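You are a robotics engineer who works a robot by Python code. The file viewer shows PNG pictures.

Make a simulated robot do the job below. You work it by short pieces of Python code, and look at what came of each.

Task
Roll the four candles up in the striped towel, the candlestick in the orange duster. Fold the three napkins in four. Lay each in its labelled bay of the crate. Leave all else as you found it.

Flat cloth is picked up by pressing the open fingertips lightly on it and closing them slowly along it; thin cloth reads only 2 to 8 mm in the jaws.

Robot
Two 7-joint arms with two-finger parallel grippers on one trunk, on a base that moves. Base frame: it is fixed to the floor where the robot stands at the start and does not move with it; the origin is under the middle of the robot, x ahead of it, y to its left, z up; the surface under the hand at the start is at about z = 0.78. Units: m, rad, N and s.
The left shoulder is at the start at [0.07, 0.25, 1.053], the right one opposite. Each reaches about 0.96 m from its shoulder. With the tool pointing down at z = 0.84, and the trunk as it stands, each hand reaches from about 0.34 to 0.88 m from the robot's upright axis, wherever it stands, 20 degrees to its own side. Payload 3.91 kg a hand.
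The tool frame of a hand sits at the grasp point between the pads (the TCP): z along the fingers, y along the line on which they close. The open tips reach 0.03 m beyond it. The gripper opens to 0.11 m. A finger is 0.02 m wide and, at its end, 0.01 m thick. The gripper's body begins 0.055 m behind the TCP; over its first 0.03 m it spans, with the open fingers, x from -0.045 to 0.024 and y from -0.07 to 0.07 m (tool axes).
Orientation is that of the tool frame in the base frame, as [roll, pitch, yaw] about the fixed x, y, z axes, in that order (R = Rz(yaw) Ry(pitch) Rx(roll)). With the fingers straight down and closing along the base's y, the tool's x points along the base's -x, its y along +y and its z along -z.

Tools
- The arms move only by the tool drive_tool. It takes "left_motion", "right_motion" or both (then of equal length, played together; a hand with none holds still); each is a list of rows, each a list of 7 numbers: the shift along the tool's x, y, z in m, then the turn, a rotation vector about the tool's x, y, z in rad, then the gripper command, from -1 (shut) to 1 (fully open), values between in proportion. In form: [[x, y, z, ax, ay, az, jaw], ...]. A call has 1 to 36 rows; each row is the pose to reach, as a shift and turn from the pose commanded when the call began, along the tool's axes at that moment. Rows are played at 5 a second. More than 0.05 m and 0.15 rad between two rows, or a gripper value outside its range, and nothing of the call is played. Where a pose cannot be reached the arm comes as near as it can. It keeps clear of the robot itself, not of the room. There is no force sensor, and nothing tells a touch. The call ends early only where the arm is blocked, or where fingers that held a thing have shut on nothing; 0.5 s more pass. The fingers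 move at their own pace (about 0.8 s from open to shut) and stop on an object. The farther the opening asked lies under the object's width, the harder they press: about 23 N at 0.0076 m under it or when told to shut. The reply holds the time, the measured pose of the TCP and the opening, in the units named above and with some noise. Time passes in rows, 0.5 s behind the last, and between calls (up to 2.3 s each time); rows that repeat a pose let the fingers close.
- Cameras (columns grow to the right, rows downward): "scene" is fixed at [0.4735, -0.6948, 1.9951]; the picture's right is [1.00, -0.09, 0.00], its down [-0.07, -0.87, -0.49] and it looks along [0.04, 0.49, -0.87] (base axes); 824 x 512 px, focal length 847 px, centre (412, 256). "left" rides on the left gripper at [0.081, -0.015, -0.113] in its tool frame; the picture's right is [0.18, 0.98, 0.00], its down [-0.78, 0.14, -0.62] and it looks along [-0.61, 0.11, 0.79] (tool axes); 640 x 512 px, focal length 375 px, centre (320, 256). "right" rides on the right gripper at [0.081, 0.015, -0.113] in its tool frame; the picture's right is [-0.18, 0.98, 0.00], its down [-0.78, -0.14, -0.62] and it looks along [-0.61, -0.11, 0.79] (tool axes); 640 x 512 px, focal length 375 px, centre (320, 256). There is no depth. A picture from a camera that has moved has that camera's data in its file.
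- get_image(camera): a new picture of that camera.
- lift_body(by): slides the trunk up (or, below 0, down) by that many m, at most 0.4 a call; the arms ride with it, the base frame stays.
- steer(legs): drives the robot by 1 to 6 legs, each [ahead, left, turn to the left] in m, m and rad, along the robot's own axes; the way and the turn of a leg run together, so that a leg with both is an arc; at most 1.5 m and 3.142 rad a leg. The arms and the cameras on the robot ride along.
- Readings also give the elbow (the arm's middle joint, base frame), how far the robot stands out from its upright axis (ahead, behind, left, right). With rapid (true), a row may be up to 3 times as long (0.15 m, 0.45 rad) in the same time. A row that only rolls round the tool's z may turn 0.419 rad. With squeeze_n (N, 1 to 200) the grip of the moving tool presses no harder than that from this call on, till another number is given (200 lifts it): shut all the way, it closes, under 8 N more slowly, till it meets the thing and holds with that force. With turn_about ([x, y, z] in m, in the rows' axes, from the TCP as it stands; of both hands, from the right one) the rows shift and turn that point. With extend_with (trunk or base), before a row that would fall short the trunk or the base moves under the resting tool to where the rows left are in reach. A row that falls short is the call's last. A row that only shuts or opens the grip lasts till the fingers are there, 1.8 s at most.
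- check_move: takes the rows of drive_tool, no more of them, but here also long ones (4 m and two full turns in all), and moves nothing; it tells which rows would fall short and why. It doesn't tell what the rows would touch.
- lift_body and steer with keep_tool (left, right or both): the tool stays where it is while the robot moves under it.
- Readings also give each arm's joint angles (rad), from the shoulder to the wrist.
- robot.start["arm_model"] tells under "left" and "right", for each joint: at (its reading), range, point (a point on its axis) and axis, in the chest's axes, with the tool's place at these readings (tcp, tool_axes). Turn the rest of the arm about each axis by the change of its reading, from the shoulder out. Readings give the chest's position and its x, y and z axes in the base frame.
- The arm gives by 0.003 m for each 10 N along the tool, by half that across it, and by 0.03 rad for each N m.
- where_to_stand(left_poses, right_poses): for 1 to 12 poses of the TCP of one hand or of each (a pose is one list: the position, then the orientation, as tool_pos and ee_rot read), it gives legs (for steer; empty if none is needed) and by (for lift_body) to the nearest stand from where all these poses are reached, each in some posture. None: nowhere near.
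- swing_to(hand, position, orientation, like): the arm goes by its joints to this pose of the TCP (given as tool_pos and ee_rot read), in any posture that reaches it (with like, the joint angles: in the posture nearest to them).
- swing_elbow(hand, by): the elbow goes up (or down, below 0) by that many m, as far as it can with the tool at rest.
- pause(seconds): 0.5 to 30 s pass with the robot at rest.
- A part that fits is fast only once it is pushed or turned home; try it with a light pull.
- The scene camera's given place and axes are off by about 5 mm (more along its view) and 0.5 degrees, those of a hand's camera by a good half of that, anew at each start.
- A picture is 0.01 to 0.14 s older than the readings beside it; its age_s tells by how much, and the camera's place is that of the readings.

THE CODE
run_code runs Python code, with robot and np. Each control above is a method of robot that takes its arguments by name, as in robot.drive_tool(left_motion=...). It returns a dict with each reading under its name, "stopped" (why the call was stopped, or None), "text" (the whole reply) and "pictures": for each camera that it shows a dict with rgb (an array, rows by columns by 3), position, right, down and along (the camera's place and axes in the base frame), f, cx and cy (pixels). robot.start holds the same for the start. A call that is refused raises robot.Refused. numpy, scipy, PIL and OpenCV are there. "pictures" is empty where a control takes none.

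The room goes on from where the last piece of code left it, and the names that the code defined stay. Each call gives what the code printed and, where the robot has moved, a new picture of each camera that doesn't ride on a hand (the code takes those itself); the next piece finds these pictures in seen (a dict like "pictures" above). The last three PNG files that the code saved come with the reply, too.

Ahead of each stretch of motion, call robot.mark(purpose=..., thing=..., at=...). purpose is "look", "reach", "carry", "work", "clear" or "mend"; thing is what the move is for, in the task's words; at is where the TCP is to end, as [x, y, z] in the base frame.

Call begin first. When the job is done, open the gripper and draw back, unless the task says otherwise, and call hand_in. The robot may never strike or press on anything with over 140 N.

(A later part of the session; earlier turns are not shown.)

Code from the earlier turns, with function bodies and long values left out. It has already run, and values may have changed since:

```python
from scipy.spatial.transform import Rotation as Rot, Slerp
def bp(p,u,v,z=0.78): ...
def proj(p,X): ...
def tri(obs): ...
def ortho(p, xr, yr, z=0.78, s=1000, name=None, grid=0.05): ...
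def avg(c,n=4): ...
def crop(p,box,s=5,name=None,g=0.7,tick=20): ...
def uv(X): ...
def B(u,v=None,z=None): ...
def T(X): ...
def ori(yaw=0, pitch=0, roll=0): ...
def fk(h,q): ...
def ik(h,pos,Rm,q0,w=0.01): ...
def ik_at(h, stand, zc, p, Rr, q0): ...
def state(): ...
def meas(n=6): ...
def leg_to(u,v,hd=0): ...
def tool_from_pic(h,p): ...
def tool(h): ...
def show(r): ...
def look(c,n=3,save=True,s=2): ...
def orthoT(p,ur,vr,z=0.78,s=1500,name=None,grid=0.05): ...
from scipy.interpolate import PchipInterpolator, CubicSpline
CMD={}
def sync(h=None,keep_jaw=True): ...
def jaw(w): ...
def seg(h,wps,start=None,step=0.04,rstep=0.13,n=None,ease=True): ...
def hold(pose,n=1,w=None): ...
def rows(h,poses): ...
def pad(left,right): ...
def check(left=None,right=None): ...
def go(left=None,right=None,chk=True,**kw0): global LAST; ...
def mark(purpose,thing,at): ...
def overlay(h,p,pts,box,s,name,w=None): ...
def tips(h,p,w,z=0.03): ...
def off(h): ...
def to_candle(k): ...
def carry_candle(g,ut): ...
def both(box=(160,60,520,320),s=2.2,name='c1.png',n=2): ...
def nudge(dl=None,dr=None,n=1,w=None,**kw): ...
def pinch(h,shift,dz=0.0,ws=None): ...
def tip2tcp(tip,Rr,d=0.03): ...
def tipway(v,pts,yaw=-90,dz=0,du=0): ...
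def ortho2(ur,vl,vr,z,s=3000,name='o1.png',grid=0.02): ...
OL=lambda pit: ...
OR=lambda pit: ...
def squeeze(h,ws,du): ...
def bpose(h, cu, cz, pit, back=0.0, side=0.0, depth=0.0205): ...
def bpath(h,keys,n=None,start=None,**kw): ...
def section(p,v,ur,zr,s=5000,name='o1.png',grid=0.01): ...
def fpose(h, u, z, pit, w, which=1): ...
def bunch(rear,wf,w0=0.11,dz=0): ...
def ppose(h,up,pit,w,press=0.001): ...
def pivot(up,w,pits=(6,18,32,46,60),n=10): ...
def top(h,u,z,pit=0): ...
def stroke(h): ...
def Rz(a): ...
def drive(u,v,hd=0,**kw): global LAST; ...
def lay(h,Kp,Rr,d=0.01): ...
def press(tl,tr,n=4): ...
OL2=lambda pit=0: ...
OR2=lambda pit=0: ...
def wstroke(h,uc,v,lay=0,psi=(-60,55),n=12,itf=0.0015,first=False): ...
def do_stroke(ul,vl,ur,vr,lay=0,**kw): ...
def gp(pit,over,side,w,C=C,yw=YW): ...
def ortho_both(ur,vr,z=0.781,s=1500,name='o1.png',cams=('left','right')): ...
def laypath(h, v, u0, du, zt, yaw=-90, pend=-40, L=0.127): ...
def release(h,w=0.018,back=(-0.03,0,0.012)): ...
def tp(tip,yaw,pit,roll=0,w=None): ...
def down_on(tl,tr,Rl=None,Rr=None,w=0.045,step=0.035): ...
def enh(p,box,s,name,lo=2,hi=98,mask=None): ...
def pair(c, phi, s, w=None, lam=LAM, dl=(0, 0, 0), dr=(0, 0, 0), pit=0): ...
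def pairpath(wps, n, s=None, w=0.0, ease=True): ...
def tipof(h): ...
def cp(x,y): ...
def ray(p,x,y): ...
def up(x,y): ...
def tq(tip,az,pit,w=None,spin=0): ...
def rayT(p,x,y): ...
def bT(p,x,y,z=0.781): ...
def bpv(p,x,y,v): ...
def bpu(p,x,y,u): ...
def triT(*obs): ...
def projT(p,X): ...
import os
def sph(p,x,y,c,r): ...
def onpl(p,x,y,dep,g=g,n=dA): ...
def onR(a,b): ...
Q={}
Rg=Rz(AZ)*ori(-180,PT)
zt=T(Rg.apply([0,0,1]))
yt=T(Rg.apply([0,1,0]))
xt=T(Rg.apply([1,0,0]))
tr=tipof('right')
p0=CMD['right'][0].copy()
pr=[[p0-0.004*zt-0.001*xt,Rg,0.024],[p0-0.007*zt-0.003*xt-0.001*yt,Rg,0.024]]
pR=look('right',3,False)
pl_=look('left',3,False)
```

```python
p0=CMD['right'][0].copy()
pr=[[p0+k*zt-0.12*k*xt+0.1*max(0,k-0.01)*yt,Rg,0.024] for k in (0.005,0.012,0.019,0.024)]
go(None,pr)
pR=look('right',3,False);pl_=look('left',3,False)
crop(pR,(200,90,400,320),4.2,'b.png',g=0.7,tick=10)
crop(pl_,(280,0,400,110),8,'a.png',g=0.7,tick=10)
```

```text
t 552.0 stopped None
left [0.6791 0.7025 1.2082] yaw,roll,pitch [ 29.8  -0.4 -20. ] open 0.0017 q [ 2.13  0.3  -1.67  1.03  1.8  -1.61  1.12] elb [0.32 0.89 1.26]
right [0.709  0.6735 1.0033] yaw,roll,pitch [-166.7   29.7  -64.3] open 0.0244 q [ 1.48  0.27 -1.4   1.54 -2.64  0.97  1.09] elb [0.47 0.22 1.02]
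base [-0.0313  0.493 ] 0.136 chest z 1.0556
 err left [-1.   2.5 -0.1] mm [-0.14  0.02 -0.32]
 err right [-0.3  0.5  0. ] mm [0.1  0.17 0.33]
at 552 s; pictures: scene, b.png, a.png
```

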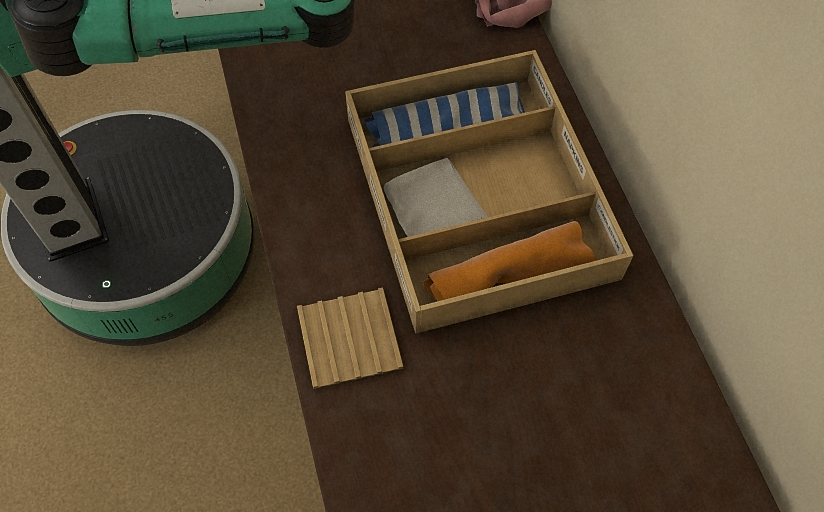

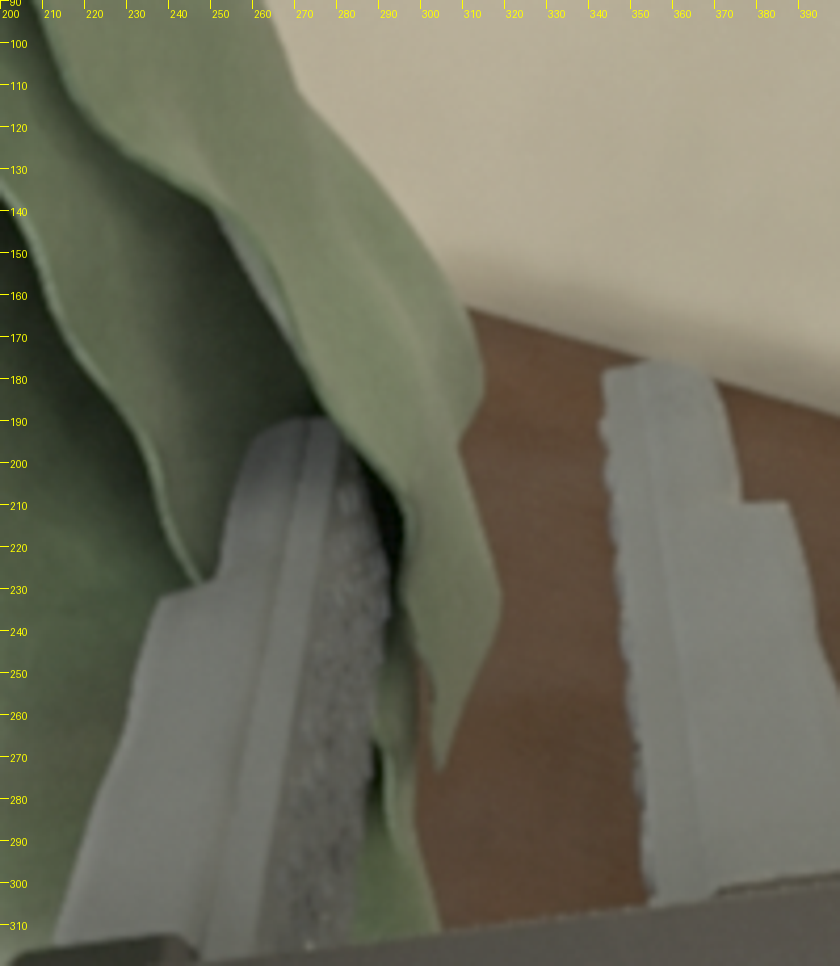

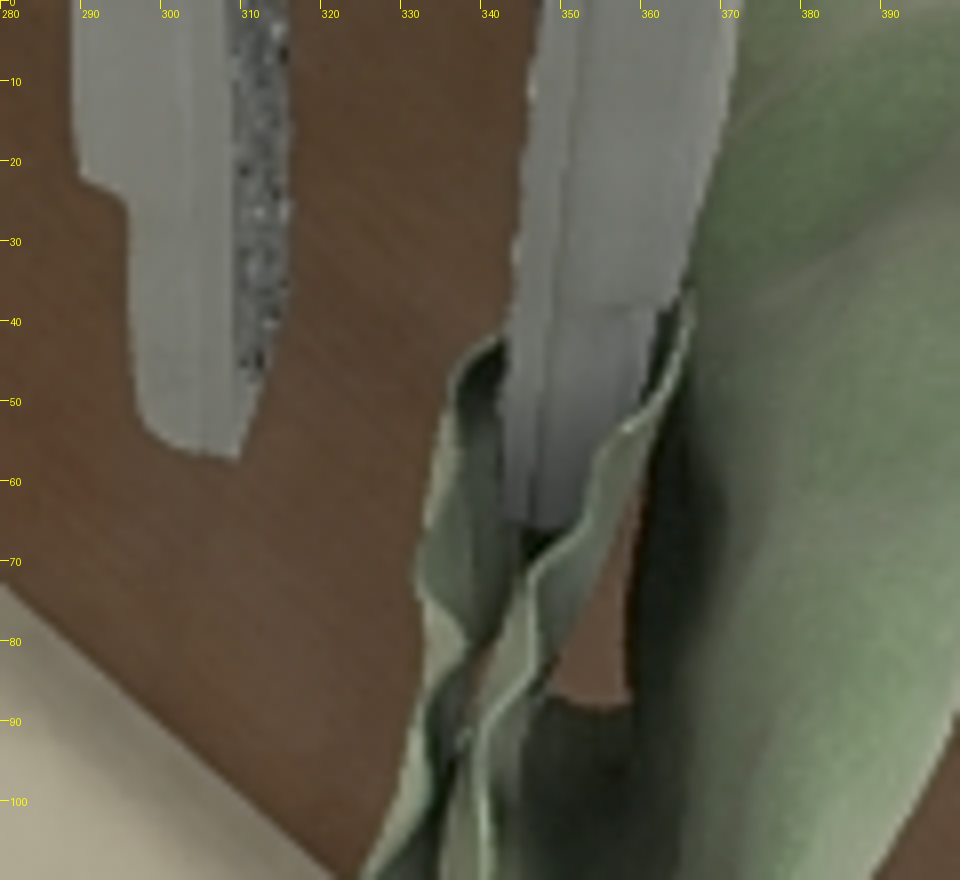

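```python
p0=CMD['right'][0].copy();hz=np.array([zt[0],zt[1],0]);hz/=np.linalg.norm(hz)
pr=[[p0+np.array([0,0,-0.037])*f+0.007*hz*min(1,2*f)-0.001*yt*f,Rg,0.024] for f in (0.15,0.42,0.72,0.92,1)]
go(None,pr)
pR=look('right',3,False);pl_=look('left',3,False)
crop(pR,(200,60,400,290),4.2,'b.png',g=0.7,tick=10)
crop(pl_,(280,0,400,110),8,'a.png',g=0.7,tick=10)
```

```text
t 553.9 stopped None
left [0.6791 0.7023 1.2084] yaw,roll,pitch [ 29.8  -0.4 -20. ] open 0.0017 q [ 2.13  0.31 -1.67  1.03  1.8  -1.61  1.12] elb [0.32 0.9  1.26]
right [0.7148 0.6781 0.9658] yaw,roll,pitch [-166.9   29.7  -64.5] open 0.0244 q [ 1.43  0.26 -1.42  1.51 -2.71  0.93  1.12] elb [0.47 0.23 1.  ]
base [-0.0313  0.493 ] 0.136 chest z 1.0563
 err left [-1.   2.6 -0.1] mm [-0.14  0.02 -0.31]
 err right [-0.5  0.9 -0.3] mm [0.12 0.2  0.3 ]
at 554 s; pictures: scene, b.png, a.png
```

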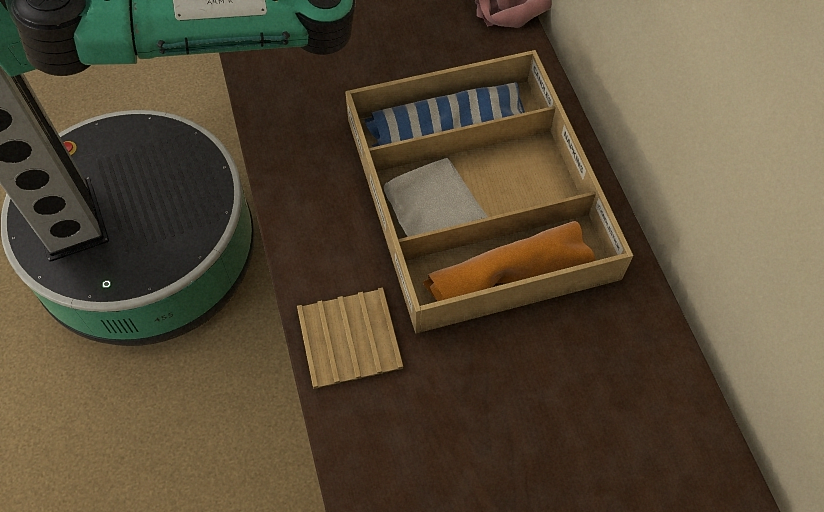

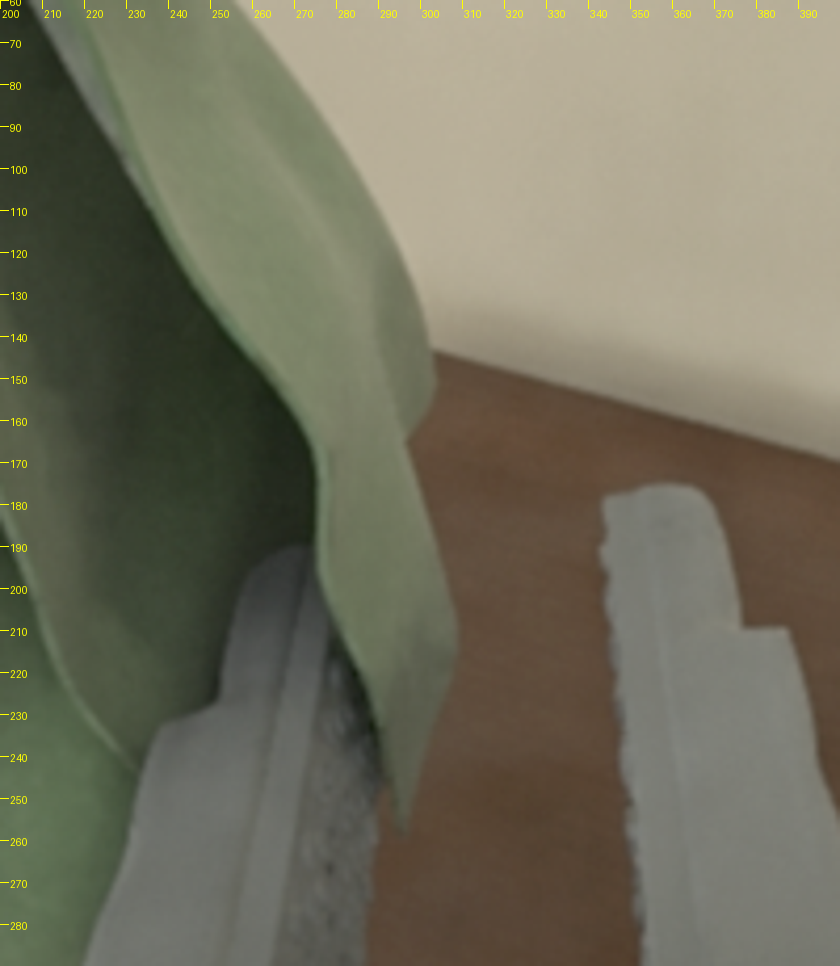

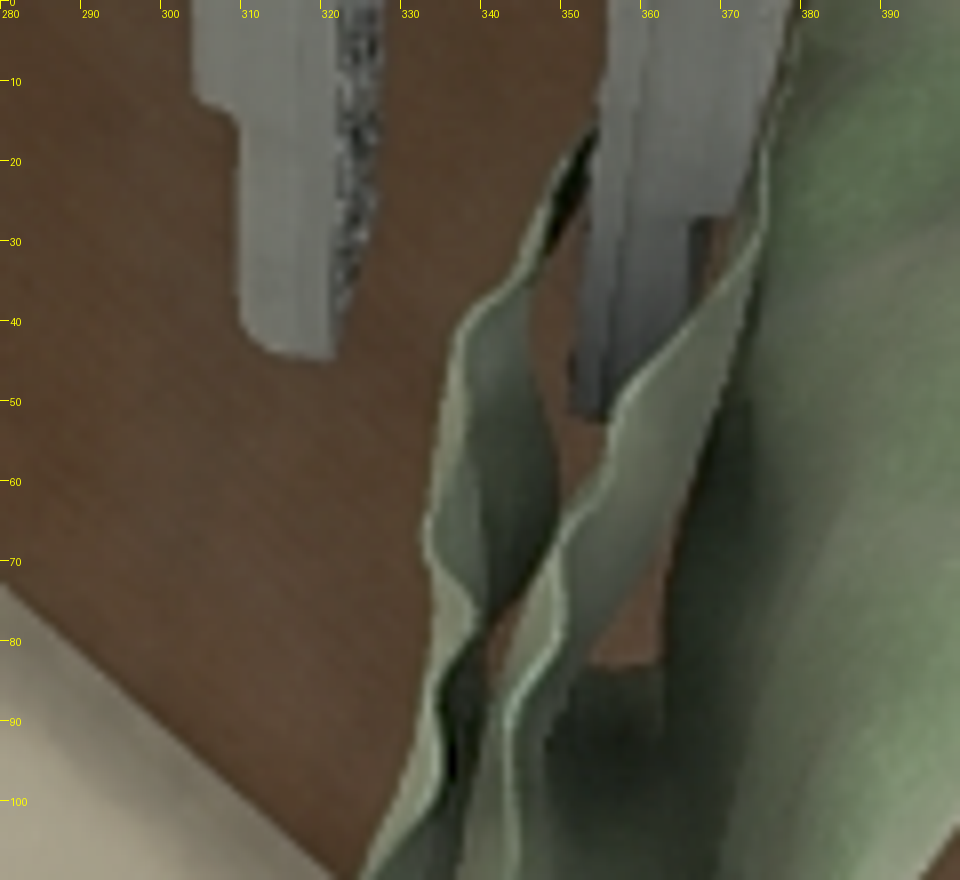

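```python
p0=CMD['right'][0].copy()
pr=[[p0-0.004*yt,Rg,0.014],[p0-0.009*yt,Rg,0.0],[p0-0.010*yt,Rg,0.0],[p0-0.010*yt,Rg,0.0]]
go(None,pr)
pR=look('right',1,False)
crop(pR,(200,60,400,290),3,'b.png',g=0.7,tick=10)
def twohand(keys,n,ease=True):
    # keys: (tipL,RL,tipR,RR); smooth in the tips and orientations
    K=[(T(B(CMD['left'][0])+CMD['left'][1].apply([0,0,0.03])),CMD['left'][1],T(B(CMD['right'][0])+CMD['right'][1].apply([0,0,0.03])),CMD['right'][1])]+keys
    d=[max(np.linalg.norm(np.array(b[0])-a[0])/0.03,np.linalg.norm(np.array(b[2])-a[2])/0.03,(b[1]*a[1].inv()).magnitude()/0.12,(b[3]*a[3].inv()).magnitude()/0.12) for a,b in zip(K,K[1:])]
    t=np.r_[0,np.cumsum(d)]
    X=np.array([list(k[0])+list(k[2]) for k in K],float)
    f=PchipInterpolator(t,X) if len(K)>2 else (lambda x:X[0]+(X[1]-X[0])*x/t[-1])
    sl=Slerp(t,Rot.concatenate([k[1] for k in K]));sr=Slerp(t,Rot.concatenate([k[3] for k in K]))
    n=n or int(np.ceil(t[-1]+1))
    wg=np.ones(n)
    if ease and n>2: wg[0]=wg[-1]=0.5
    L=[];R_=[];D=[]
    for x in np.clip(np.cumsum(wg)/wg.sum()*t[-1],0,t[-1]):
        q=f(x);L.append([tip2tcp(q[:3],sl(x)),sl(x),CMD['left'][2]]);R_.append([tip2tcp(q[3:],sr(x)),sr(x),CMD['right'][2]]);D.append(np.linalg.norm(q[:3]-q[3:]))
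    return L,R_,np.round(D,3)
R1=Rot.from_rotvec((ori(-90,-15)*Rg.inv()).as_rotvec()*0.35)*Rg
R2=Rot.from_rotvec((ori(-90,-15)*Rg.inv()).as_rotvec()*0.7)*Rg
pl,pr,D=twohand([([0.69,0.705,1.165],ori(5,-19),[0.725,0.60,0.975],R1),([0.70,0.71,1.13],ori(-20,-17),[0.71,0.52,1.025],R2),([0.705,0.715,1.09],ori(-45,-15),[0.70,0.49,1.088],ori(-90,-15))],None)
print(len(pl),D,check(pl,pr))
```

```text
t 555.3 stopped None
left [0.6791 0.7025 1.2082] yaw,roll,pitch [ 29.8  -0.4 -20. ] open 0.0017 q [ 2.13  0.31 -1.67  1.03  1.8  -1.61  1.12] elb [0.32 0.9  1.26]
right [0.7093 0.6862 0.9654] yaw,roll,pitch [-166.7   29.6  -64.2] open 0.0017 q [ 1.43  0.24 -1.42  1.51 -2.72  0.95  1.12] elb [0.47 0.23 1.  ]
base [-0.0313  0.493 ] 0.136 chest z 1.0563
 err left [-1.   2.6 -0.1] mm [-0.14  0.02 -0.32]
 err right [-0.3  0.3 -0.6] mm [0.1  0.25 0.32]
14 [0.229 0.226 0.223 0.221 0.22  0.219 0.218 0.218 0.217 0.217 0.218 0.22
 0.223 0.225] every row is in reach
at 556 s; pictures: scene, b.png
```

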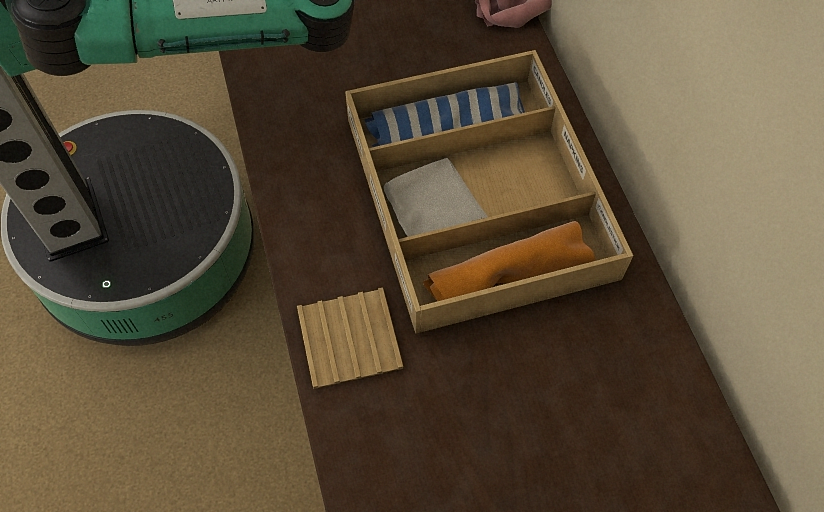

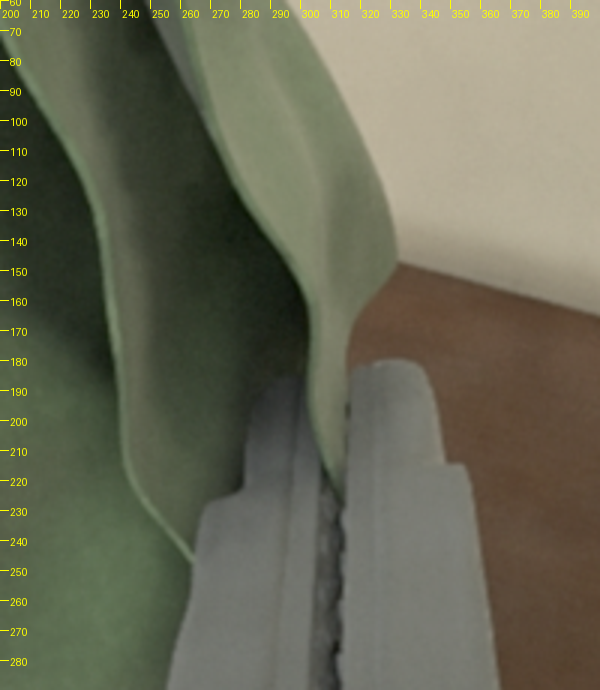

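```python
mark('mend','green napkin',pr[-1][0])
go(pl,pr)
```

```text
t 559.5 stopped None
left [0.6968 0.7164 1.1185] yaw,roll,pitch [-45.1  -0.3 -14.8] open 0.0017 q [ 1.98  0.34 -1.63  1.07  1.73 -1.61 -0.19] elb [0.34 0.91 1.21]
right [0.6922 0.4898 1.1177] yaw,roll,pitch [-90.1  -0.  -15. ] open 0.0017 q [ 1.96  0.33 -1.54  1.2  -1.51  1.7  -0.57] elb [0.44 0.19 1.2 ]
base [-0.0313  0.493 ] 0.136 chest z 1.0557
 err left [-0.5  1.4 -0.5] mm [-0.18  0.19 -0.22]
 err right [-0.6 -0.2 -0.1] mm [ 0.09 -0.02 -0.04]
at 560 s; pictures: scene
```

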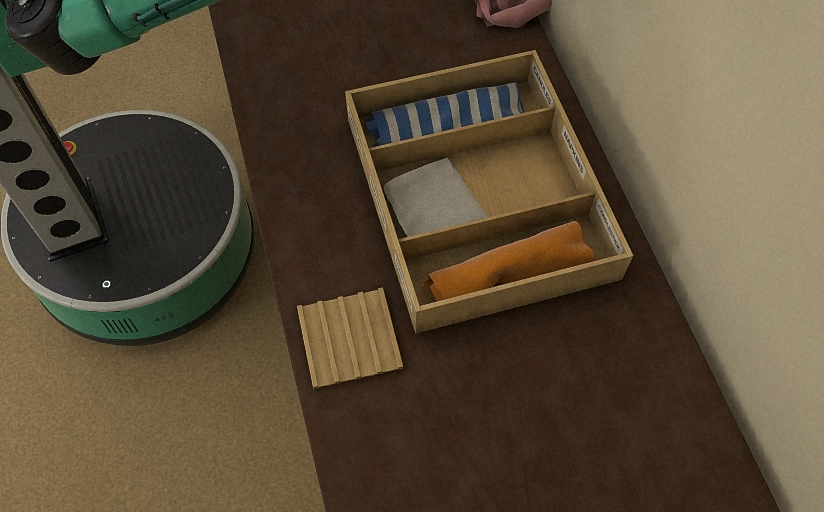

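```python
both((80,0,560,330),1.65,'c1.png',n=1)
```

```text
at 561 s; pictures: c1.png
```

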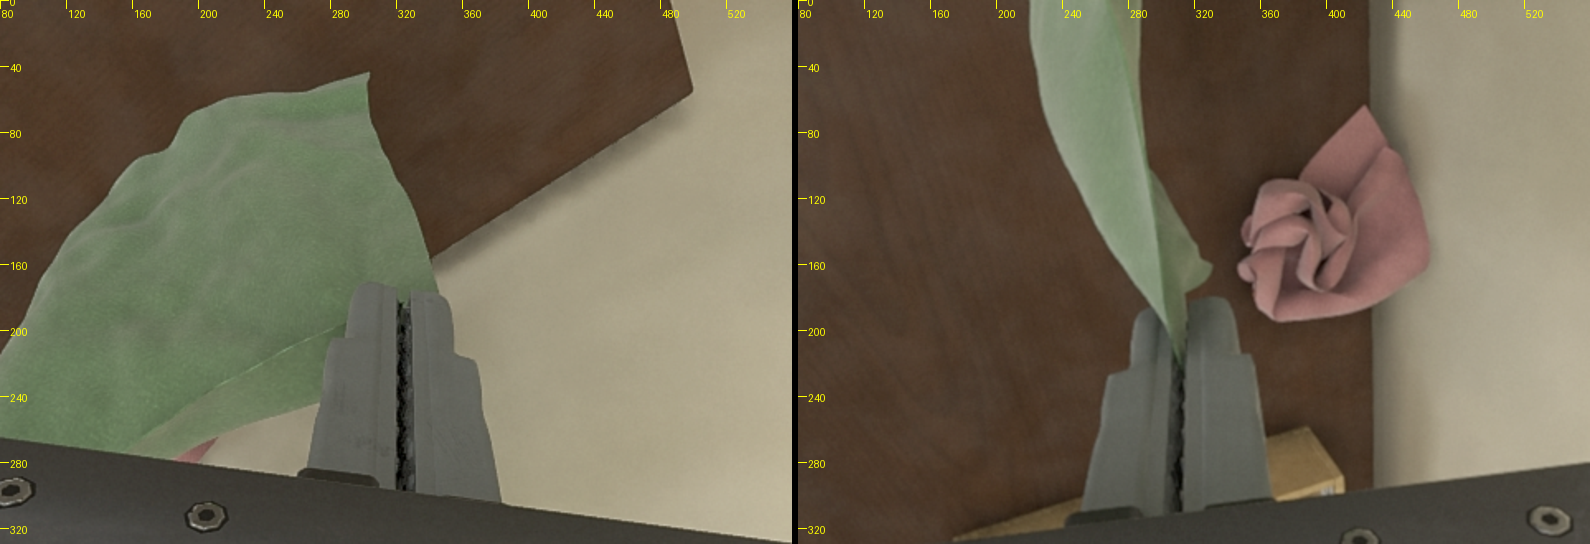

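```python
pl_=look('left',2,False);pR=look('right',2,False)
crop(pl_,(0,0,420,320),3,'a.png',g=0.7)
crop(pR,(180,0,400,260),3.6,'b.png',g=0.7)
gL=tipof('left');gR=tipof('right');print(gL,gR)
print('B',sph(pl_,303,44,gL,0.25).round(3),'A?',sph(pR,331,162,gR,0.26).round(3))
```

```text
[0.7045 0.7162 1.0896] [0.6995 0.4897 1.0878]
B [0.74  0.716 0.842] A? [0.759 0.401 0.851]
at 561 s; pictures: a.png, b.png
```

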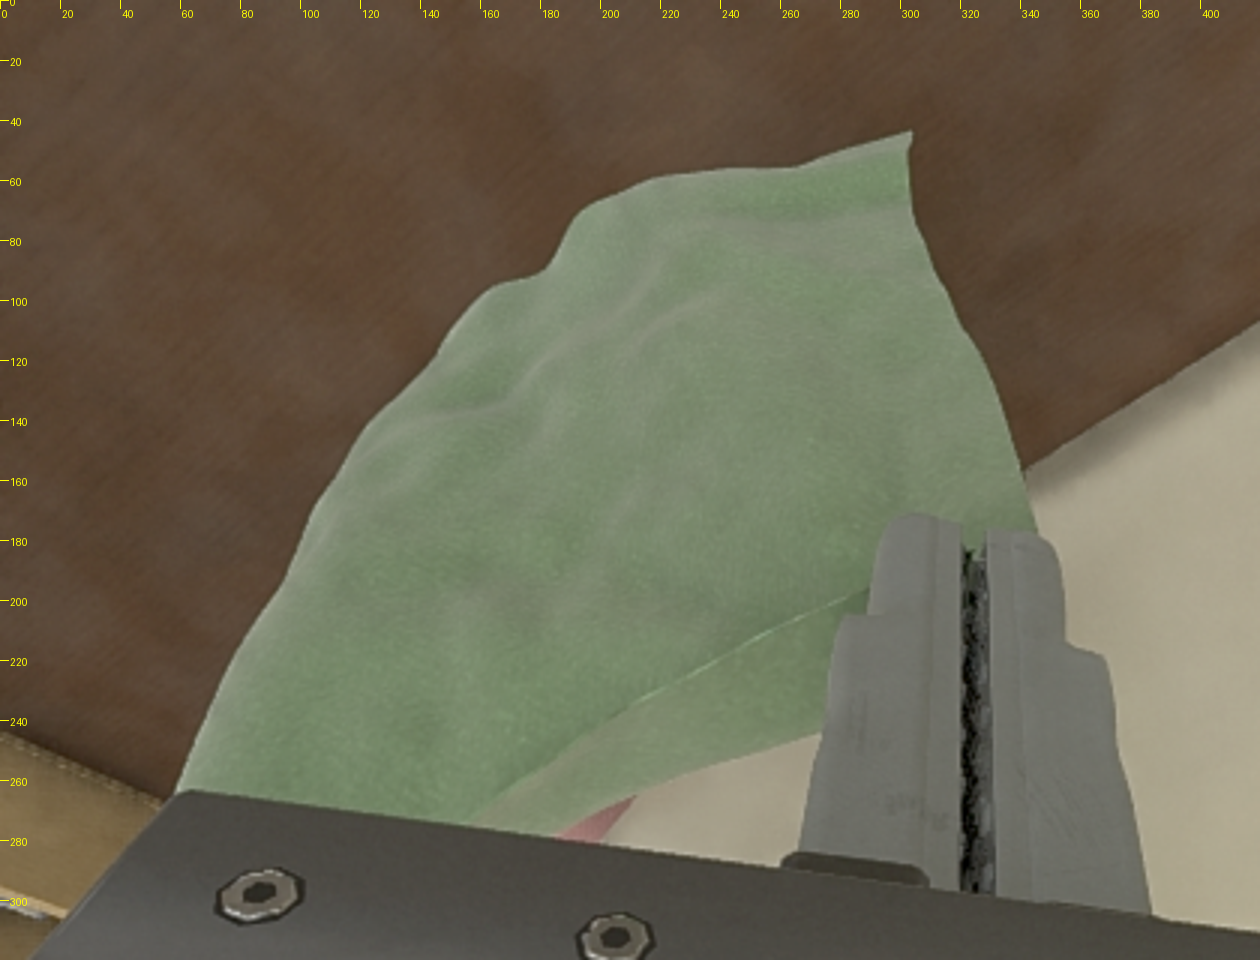

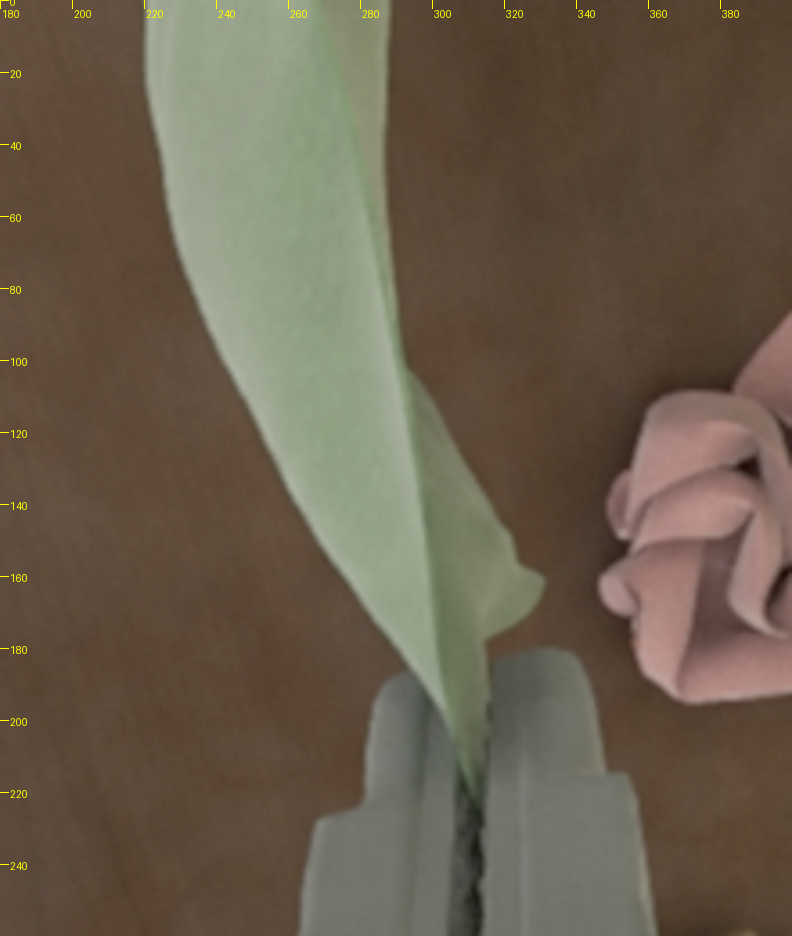

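```python
mark('work','green napkin',[0.39,0.484,0.875])
vl,vr=0.724,0.484
keys=[]
for u,z,pt in [(0.715,1.07,-15),(0.675,1.033,-15),(0.60,0.985,-15),(0.52,0.93,-13),(0.45,0.882,-10),(0.395,0.85,-8)]:
    keys.append(([u+0.005,vl,z+0.002],ori(-45,pt),[u,vr,z],ori(-90,pt)))
pl,pr,D=twohand(keys,18)
print(D,check(pl,pr))
go(pl,pr)
both((0,0,640,360),1.25,'c1.png')
ortho_both((0.36,0.72),(0.42,0.80),0.783,1900);os.remove('_t.png')
```

```text
[0.235 0.24  0.24  0.24  0.24  0.24  0.24  0.24  0.24  0.24  0.24  0.24
 0.24  0.24  0.24  0.24  0.24  0.24 ] every row is in reach
t 566.0 stopped None
left [0.3952 0.7245 0.8817] yaw,roll,pitch [-45.1  -0.3  -8.3] open 0.0017 q [ 1.83  0.84 -1.81  2.28  1.53 -1.38  0.52] elb [0.24 1.07 1.12]
right [0.3912 0.4842 0.88  ] yaw,roll,pitch [-90.   -0.2  -8.1] open 0.0017 q [ 1.72  0.51 -1.68  2.26 -1.63  1.51  0.31] elb [0.45 0.13 1.11]
base [-0.0313  0.493 ] 0.136 chest z 1.0562
 err left [-0.5  0.  -0.3] mm [-0.09 -0.27 -0.1 ]
 err right [-0.5 -0.2 -0.3] mm [-0.09 -0.05  0.03]
at 566 s; pictures: scene, c1.png, o1.png
```

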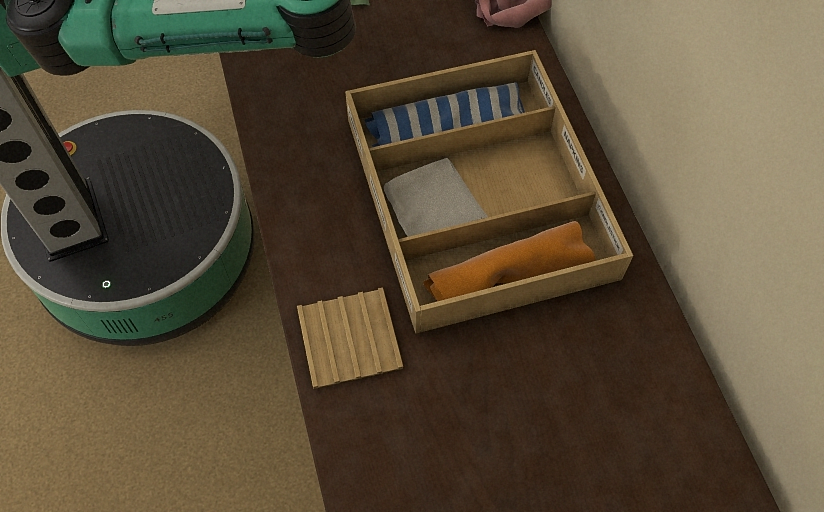

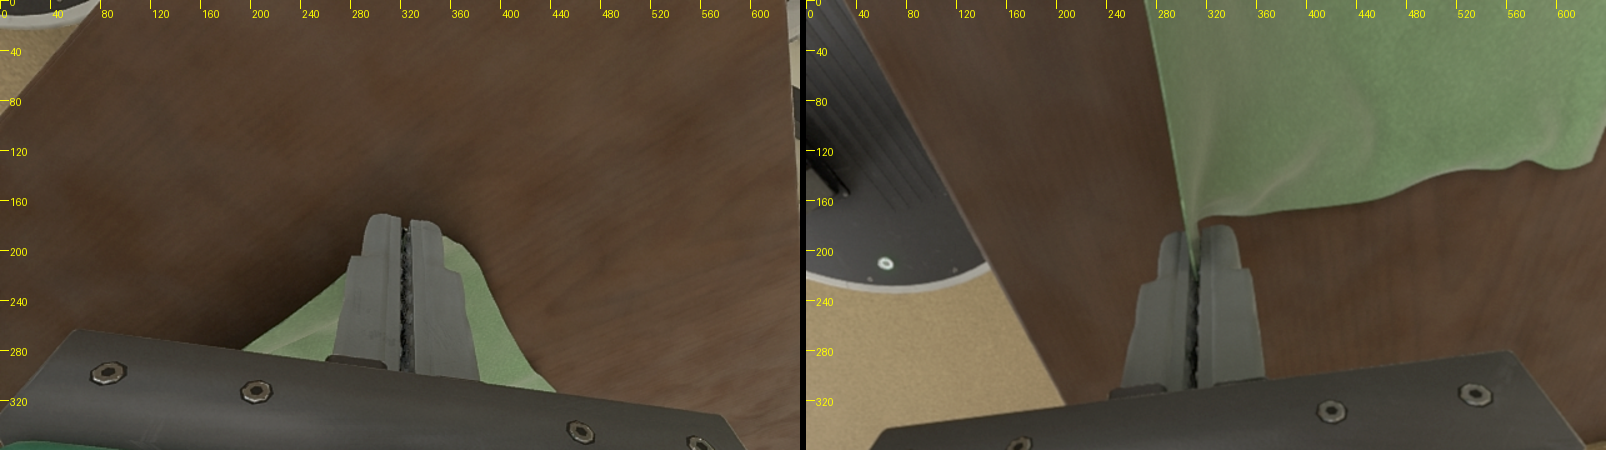

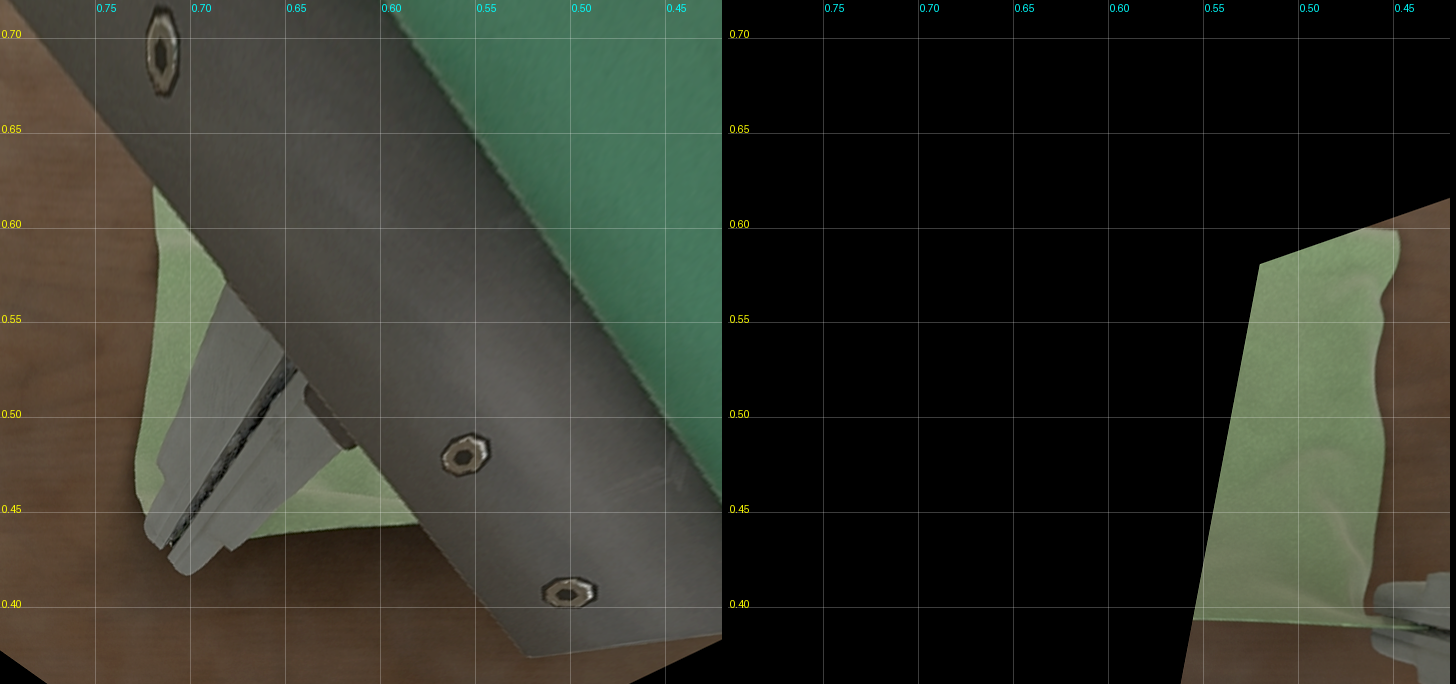

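```python
mark('work','green napkin',[0.62,0.484,0.83])
keys=[]
for u,z,pt,yl in [(0.44,0.885,-2,-52),(0.50,0.905,4,-62)]:
    keys.append(([u+0.005,vl,z+0.002],ori(yl,pt),[u,vr,z],ori(-90,pt)))
pl,pr,D=twohand(keys,6)
go(pl,pr)
both((160,0,640,330),1.65,'c1.png')
ortho_both((0.46,0.70),(0.42,0.78),0.783,2100);os.remove('_t.png')
crop(look('scene',3,False),(330,0,420,30),10,'s.png',tick=10)
```

```text
t 567.7 stopped None
left [0.5069 0.7245 0.9366] yaw,roll,pitch [-62.2  -0.2   4.1] open 0.0017 q [ 1.83  0.66 -1.73  1.78  1.83 -1.57 -0.11] elb [0.29 1.02 1.14]
right [0.5028 0.4843 0.9354] yaw,roll,pitch [-90.1   0.1   4. ] open 0.0017 q [ 1.74  0.53 -1.59  1.84 -1.35  1.6  -0.12] elb [0.45 0.12 1.12]
base [-0.0313  0.493 ] 0.136 chest z 1.0559
 err left [-0.2 -0.  -0.9] mm [-0.12  0.04 -0.13]
 err right [ 0.2 -0.4 -0.3] mm [ 0.16  0.03 -0.05]
at 568 s; pictures: scene, c1.png, o1.png, s.png
```

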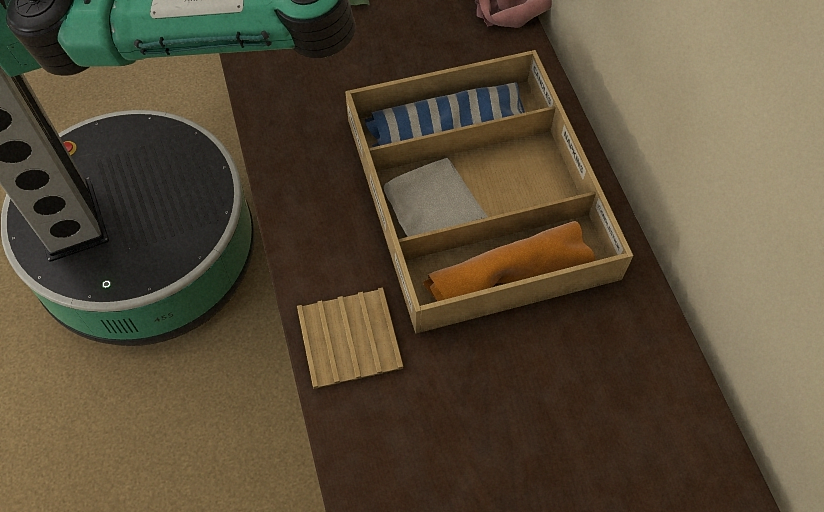

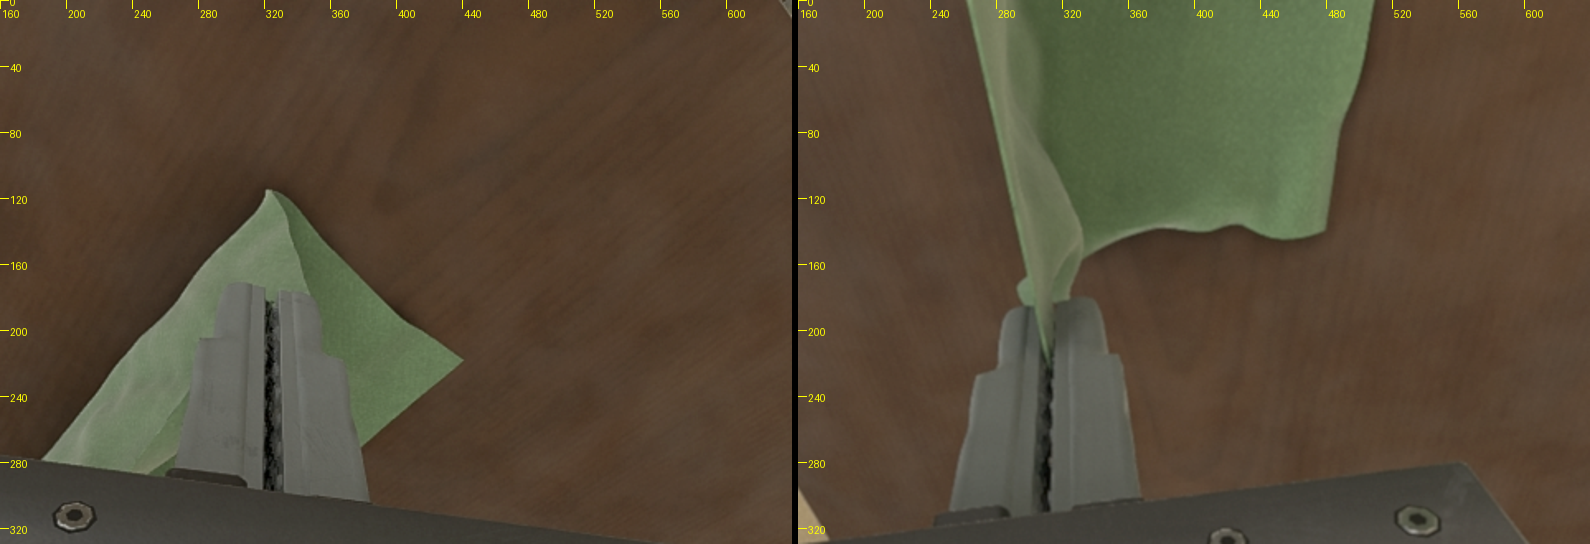

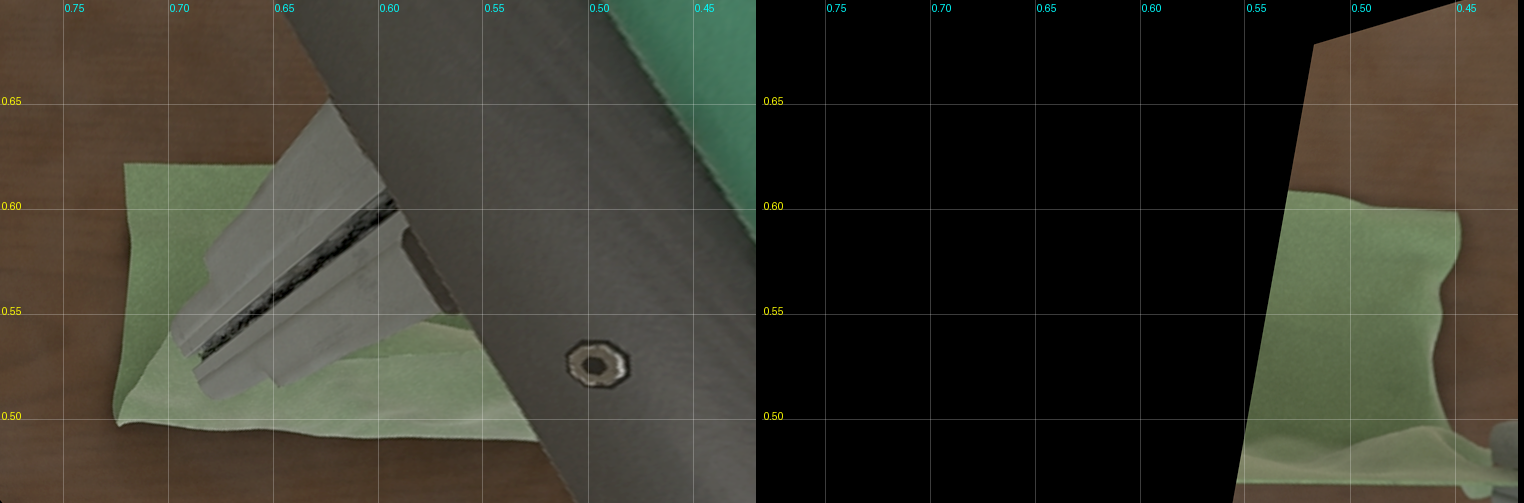

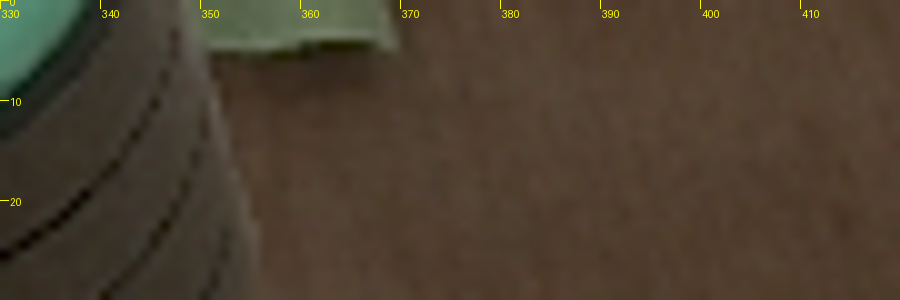

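```python
keys=[([0.563,0.718,0.878],ori(-74,14),[0.545,0.477,0.874],ori(-90,14)),
      ([0.598,0.712,0.828],ori(-84,23),[0.576,0.469,0.826],ori(-90,23)),
      ([0.611,0.709,0.798],ori(-88,28),[0.587,0.466,0.797],ori(-90,28))]
pl,pr,D=twohand(keys,9)
print(D,check(pl,pr))
go(pl,pr)
both((140,0,520,300),2.1,'c1.png')
ortho_both((0.44,0.68),(0.42,0.78),0.785,2100);os.remove('_t.png')
```

```text
[0.24  0.241 0.241 0.242 0.243 0.243 0.244 0.244 0.244] every row is in reach
t 570.2 stopped None
left [0.625  0.708  0.8259] yaw,roll,pitch [-88.2  -0.5  28. ] open 0.0017 q [ 1.57  0.25 -1.75  0.93  1.93 -1.83 -0.98] elb [0.39 0.88 1.05]
right [0.6011 0.4661 0.8234] yaw,roll,pitch [-90.1   0.   28.2] open 0.0017 q [ 1.52  0.39 -1.65  1.24 -1.18  1.73 -0.58] elb [0.46 0.17 1.03]
base [-0.0313  0.493 ] 0.136 chest z 1.055
 err left [-0.2 -1.6  0.8] mm [-0.47 -0.01  0.03]
 err right [-0.7 -0.4 -0.5] mm [ 0.09  0.24 -0.05]
at 570 s; pictures: scene, c1.png, o1.png
```

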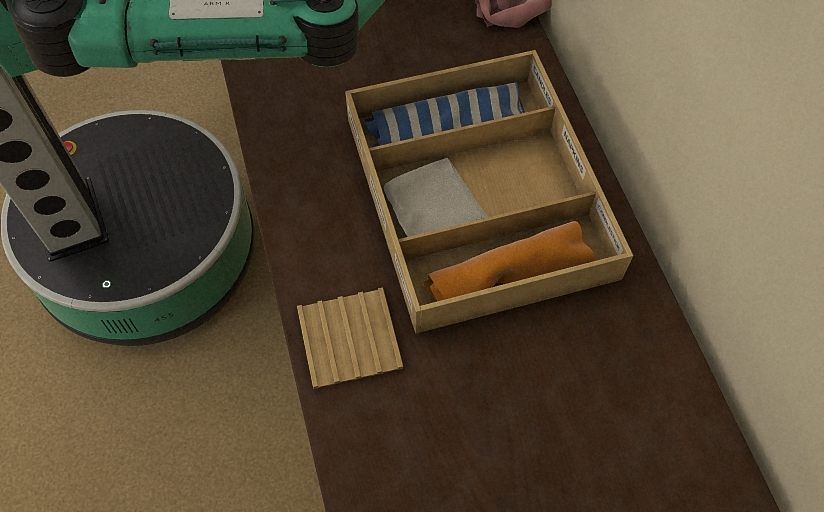

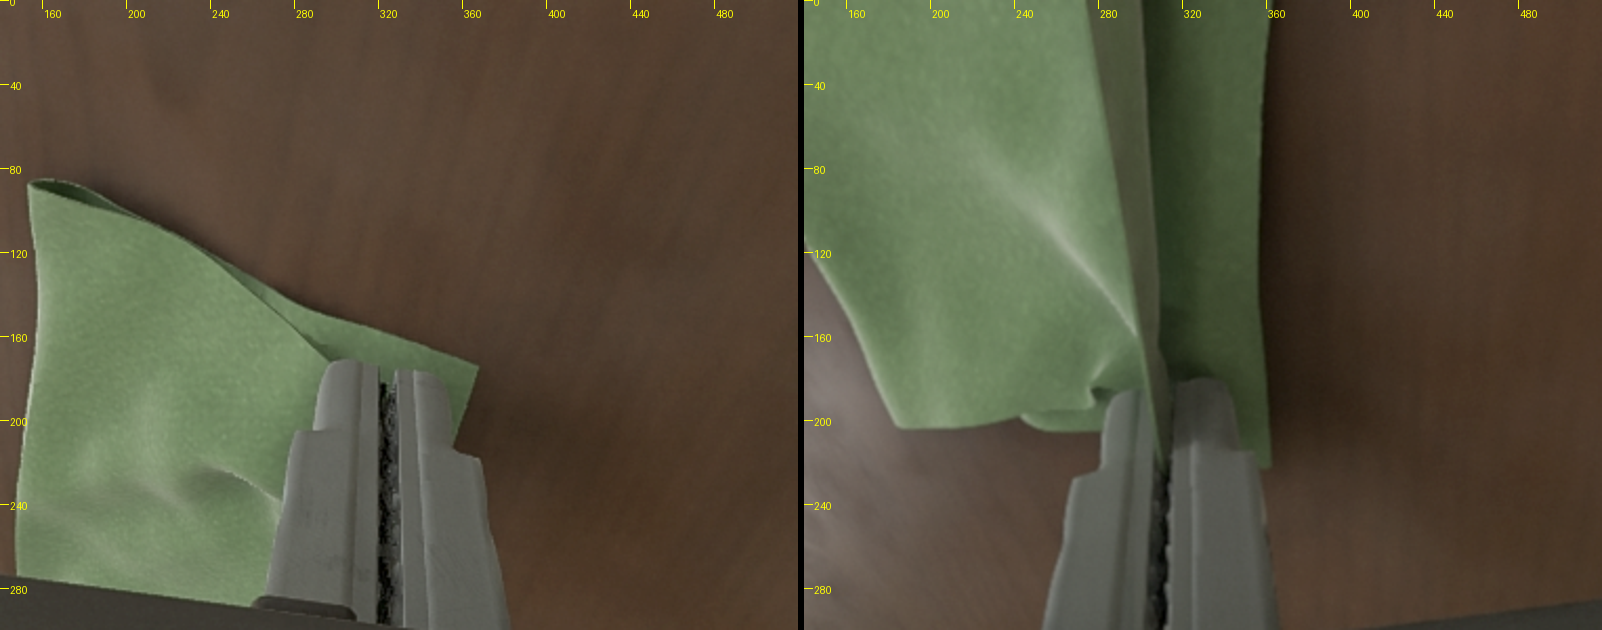

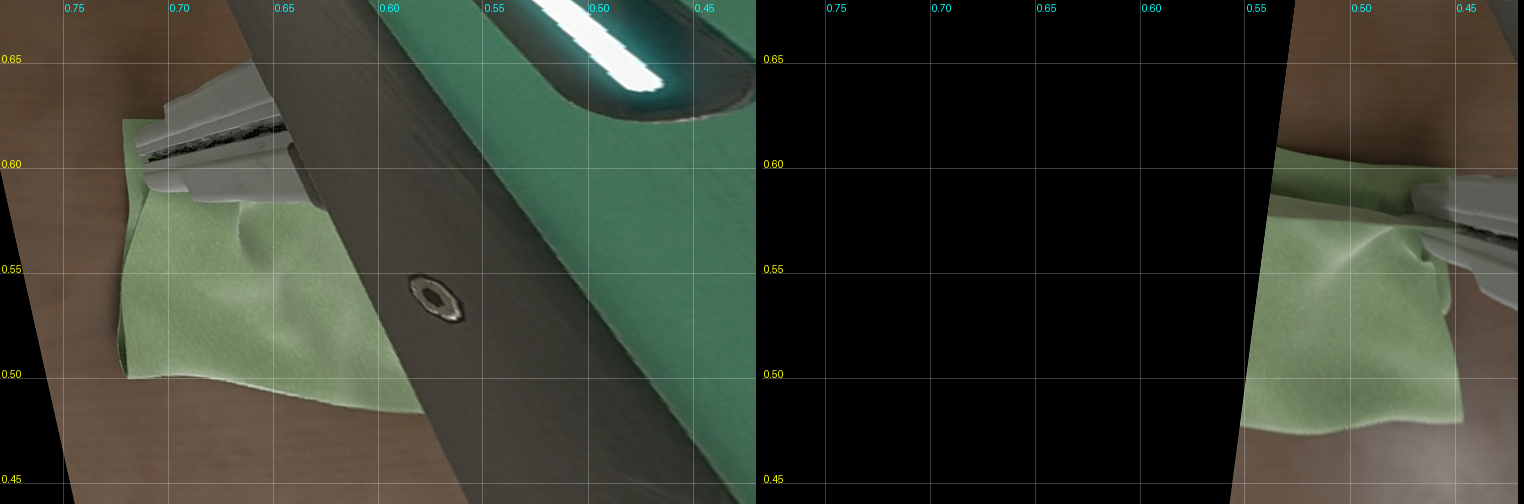

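```python
mark('clear','green napkin',[0.60,0.46,0.92])
pl=release('left',0.018,(0.028,0,0.006));pr=release('right',0.018,(0.032,0,0.006))
pl+=seg('left',[([0.645,0.70,0.87],ori(-85,15),0.03),([0.57,0.69,0.93],ori(-75,0),0.03)],start=pl[-1],n=7)
pr+=seg('right',[([0.63,0.465,0.87],ori(-85,15),0.03),([0.57,0.455,0.93],ori(-75,0),0.03)],start=pr[-1],n=7)
go(pl,pr)
both((100,0,560,300),1.7,'c1.png')
ortho_both((0.44,0.68),(0.42,0.78),0.785,2100);os.remove('_t.png')
```

```text
t 573.5 stopped None
left [0.569  0.6913 0.9301] yaw,roll,pitch [-75.2  -0.6   0.1] open 0.0299 q [ 1.82  0.52 -1.74  1.6   1.78 -1.51 -0.39] elb [0.33 0.98 1.14]
right [0.5704 0.4546 0.9303] yaw,roll,pitch [-74.8  -0.2   0. ] open 0.0299 q [ 1.73  0.56 -1.61  1.71 -1.44  1.6  -0.55] elb [0.44 0.11 1.11]
base [-0.0313  0.493 ] 0.136 chest z 1.0555
 err left [-0.9  0.7 -0.2] mm [-0.43  0.1  -0.2 ]
 err right [-0.  -0.6 -0.3] mm [-0.11  0.05  0.25]
at 574 s; pictures: scene, c1.png, o1.png
```

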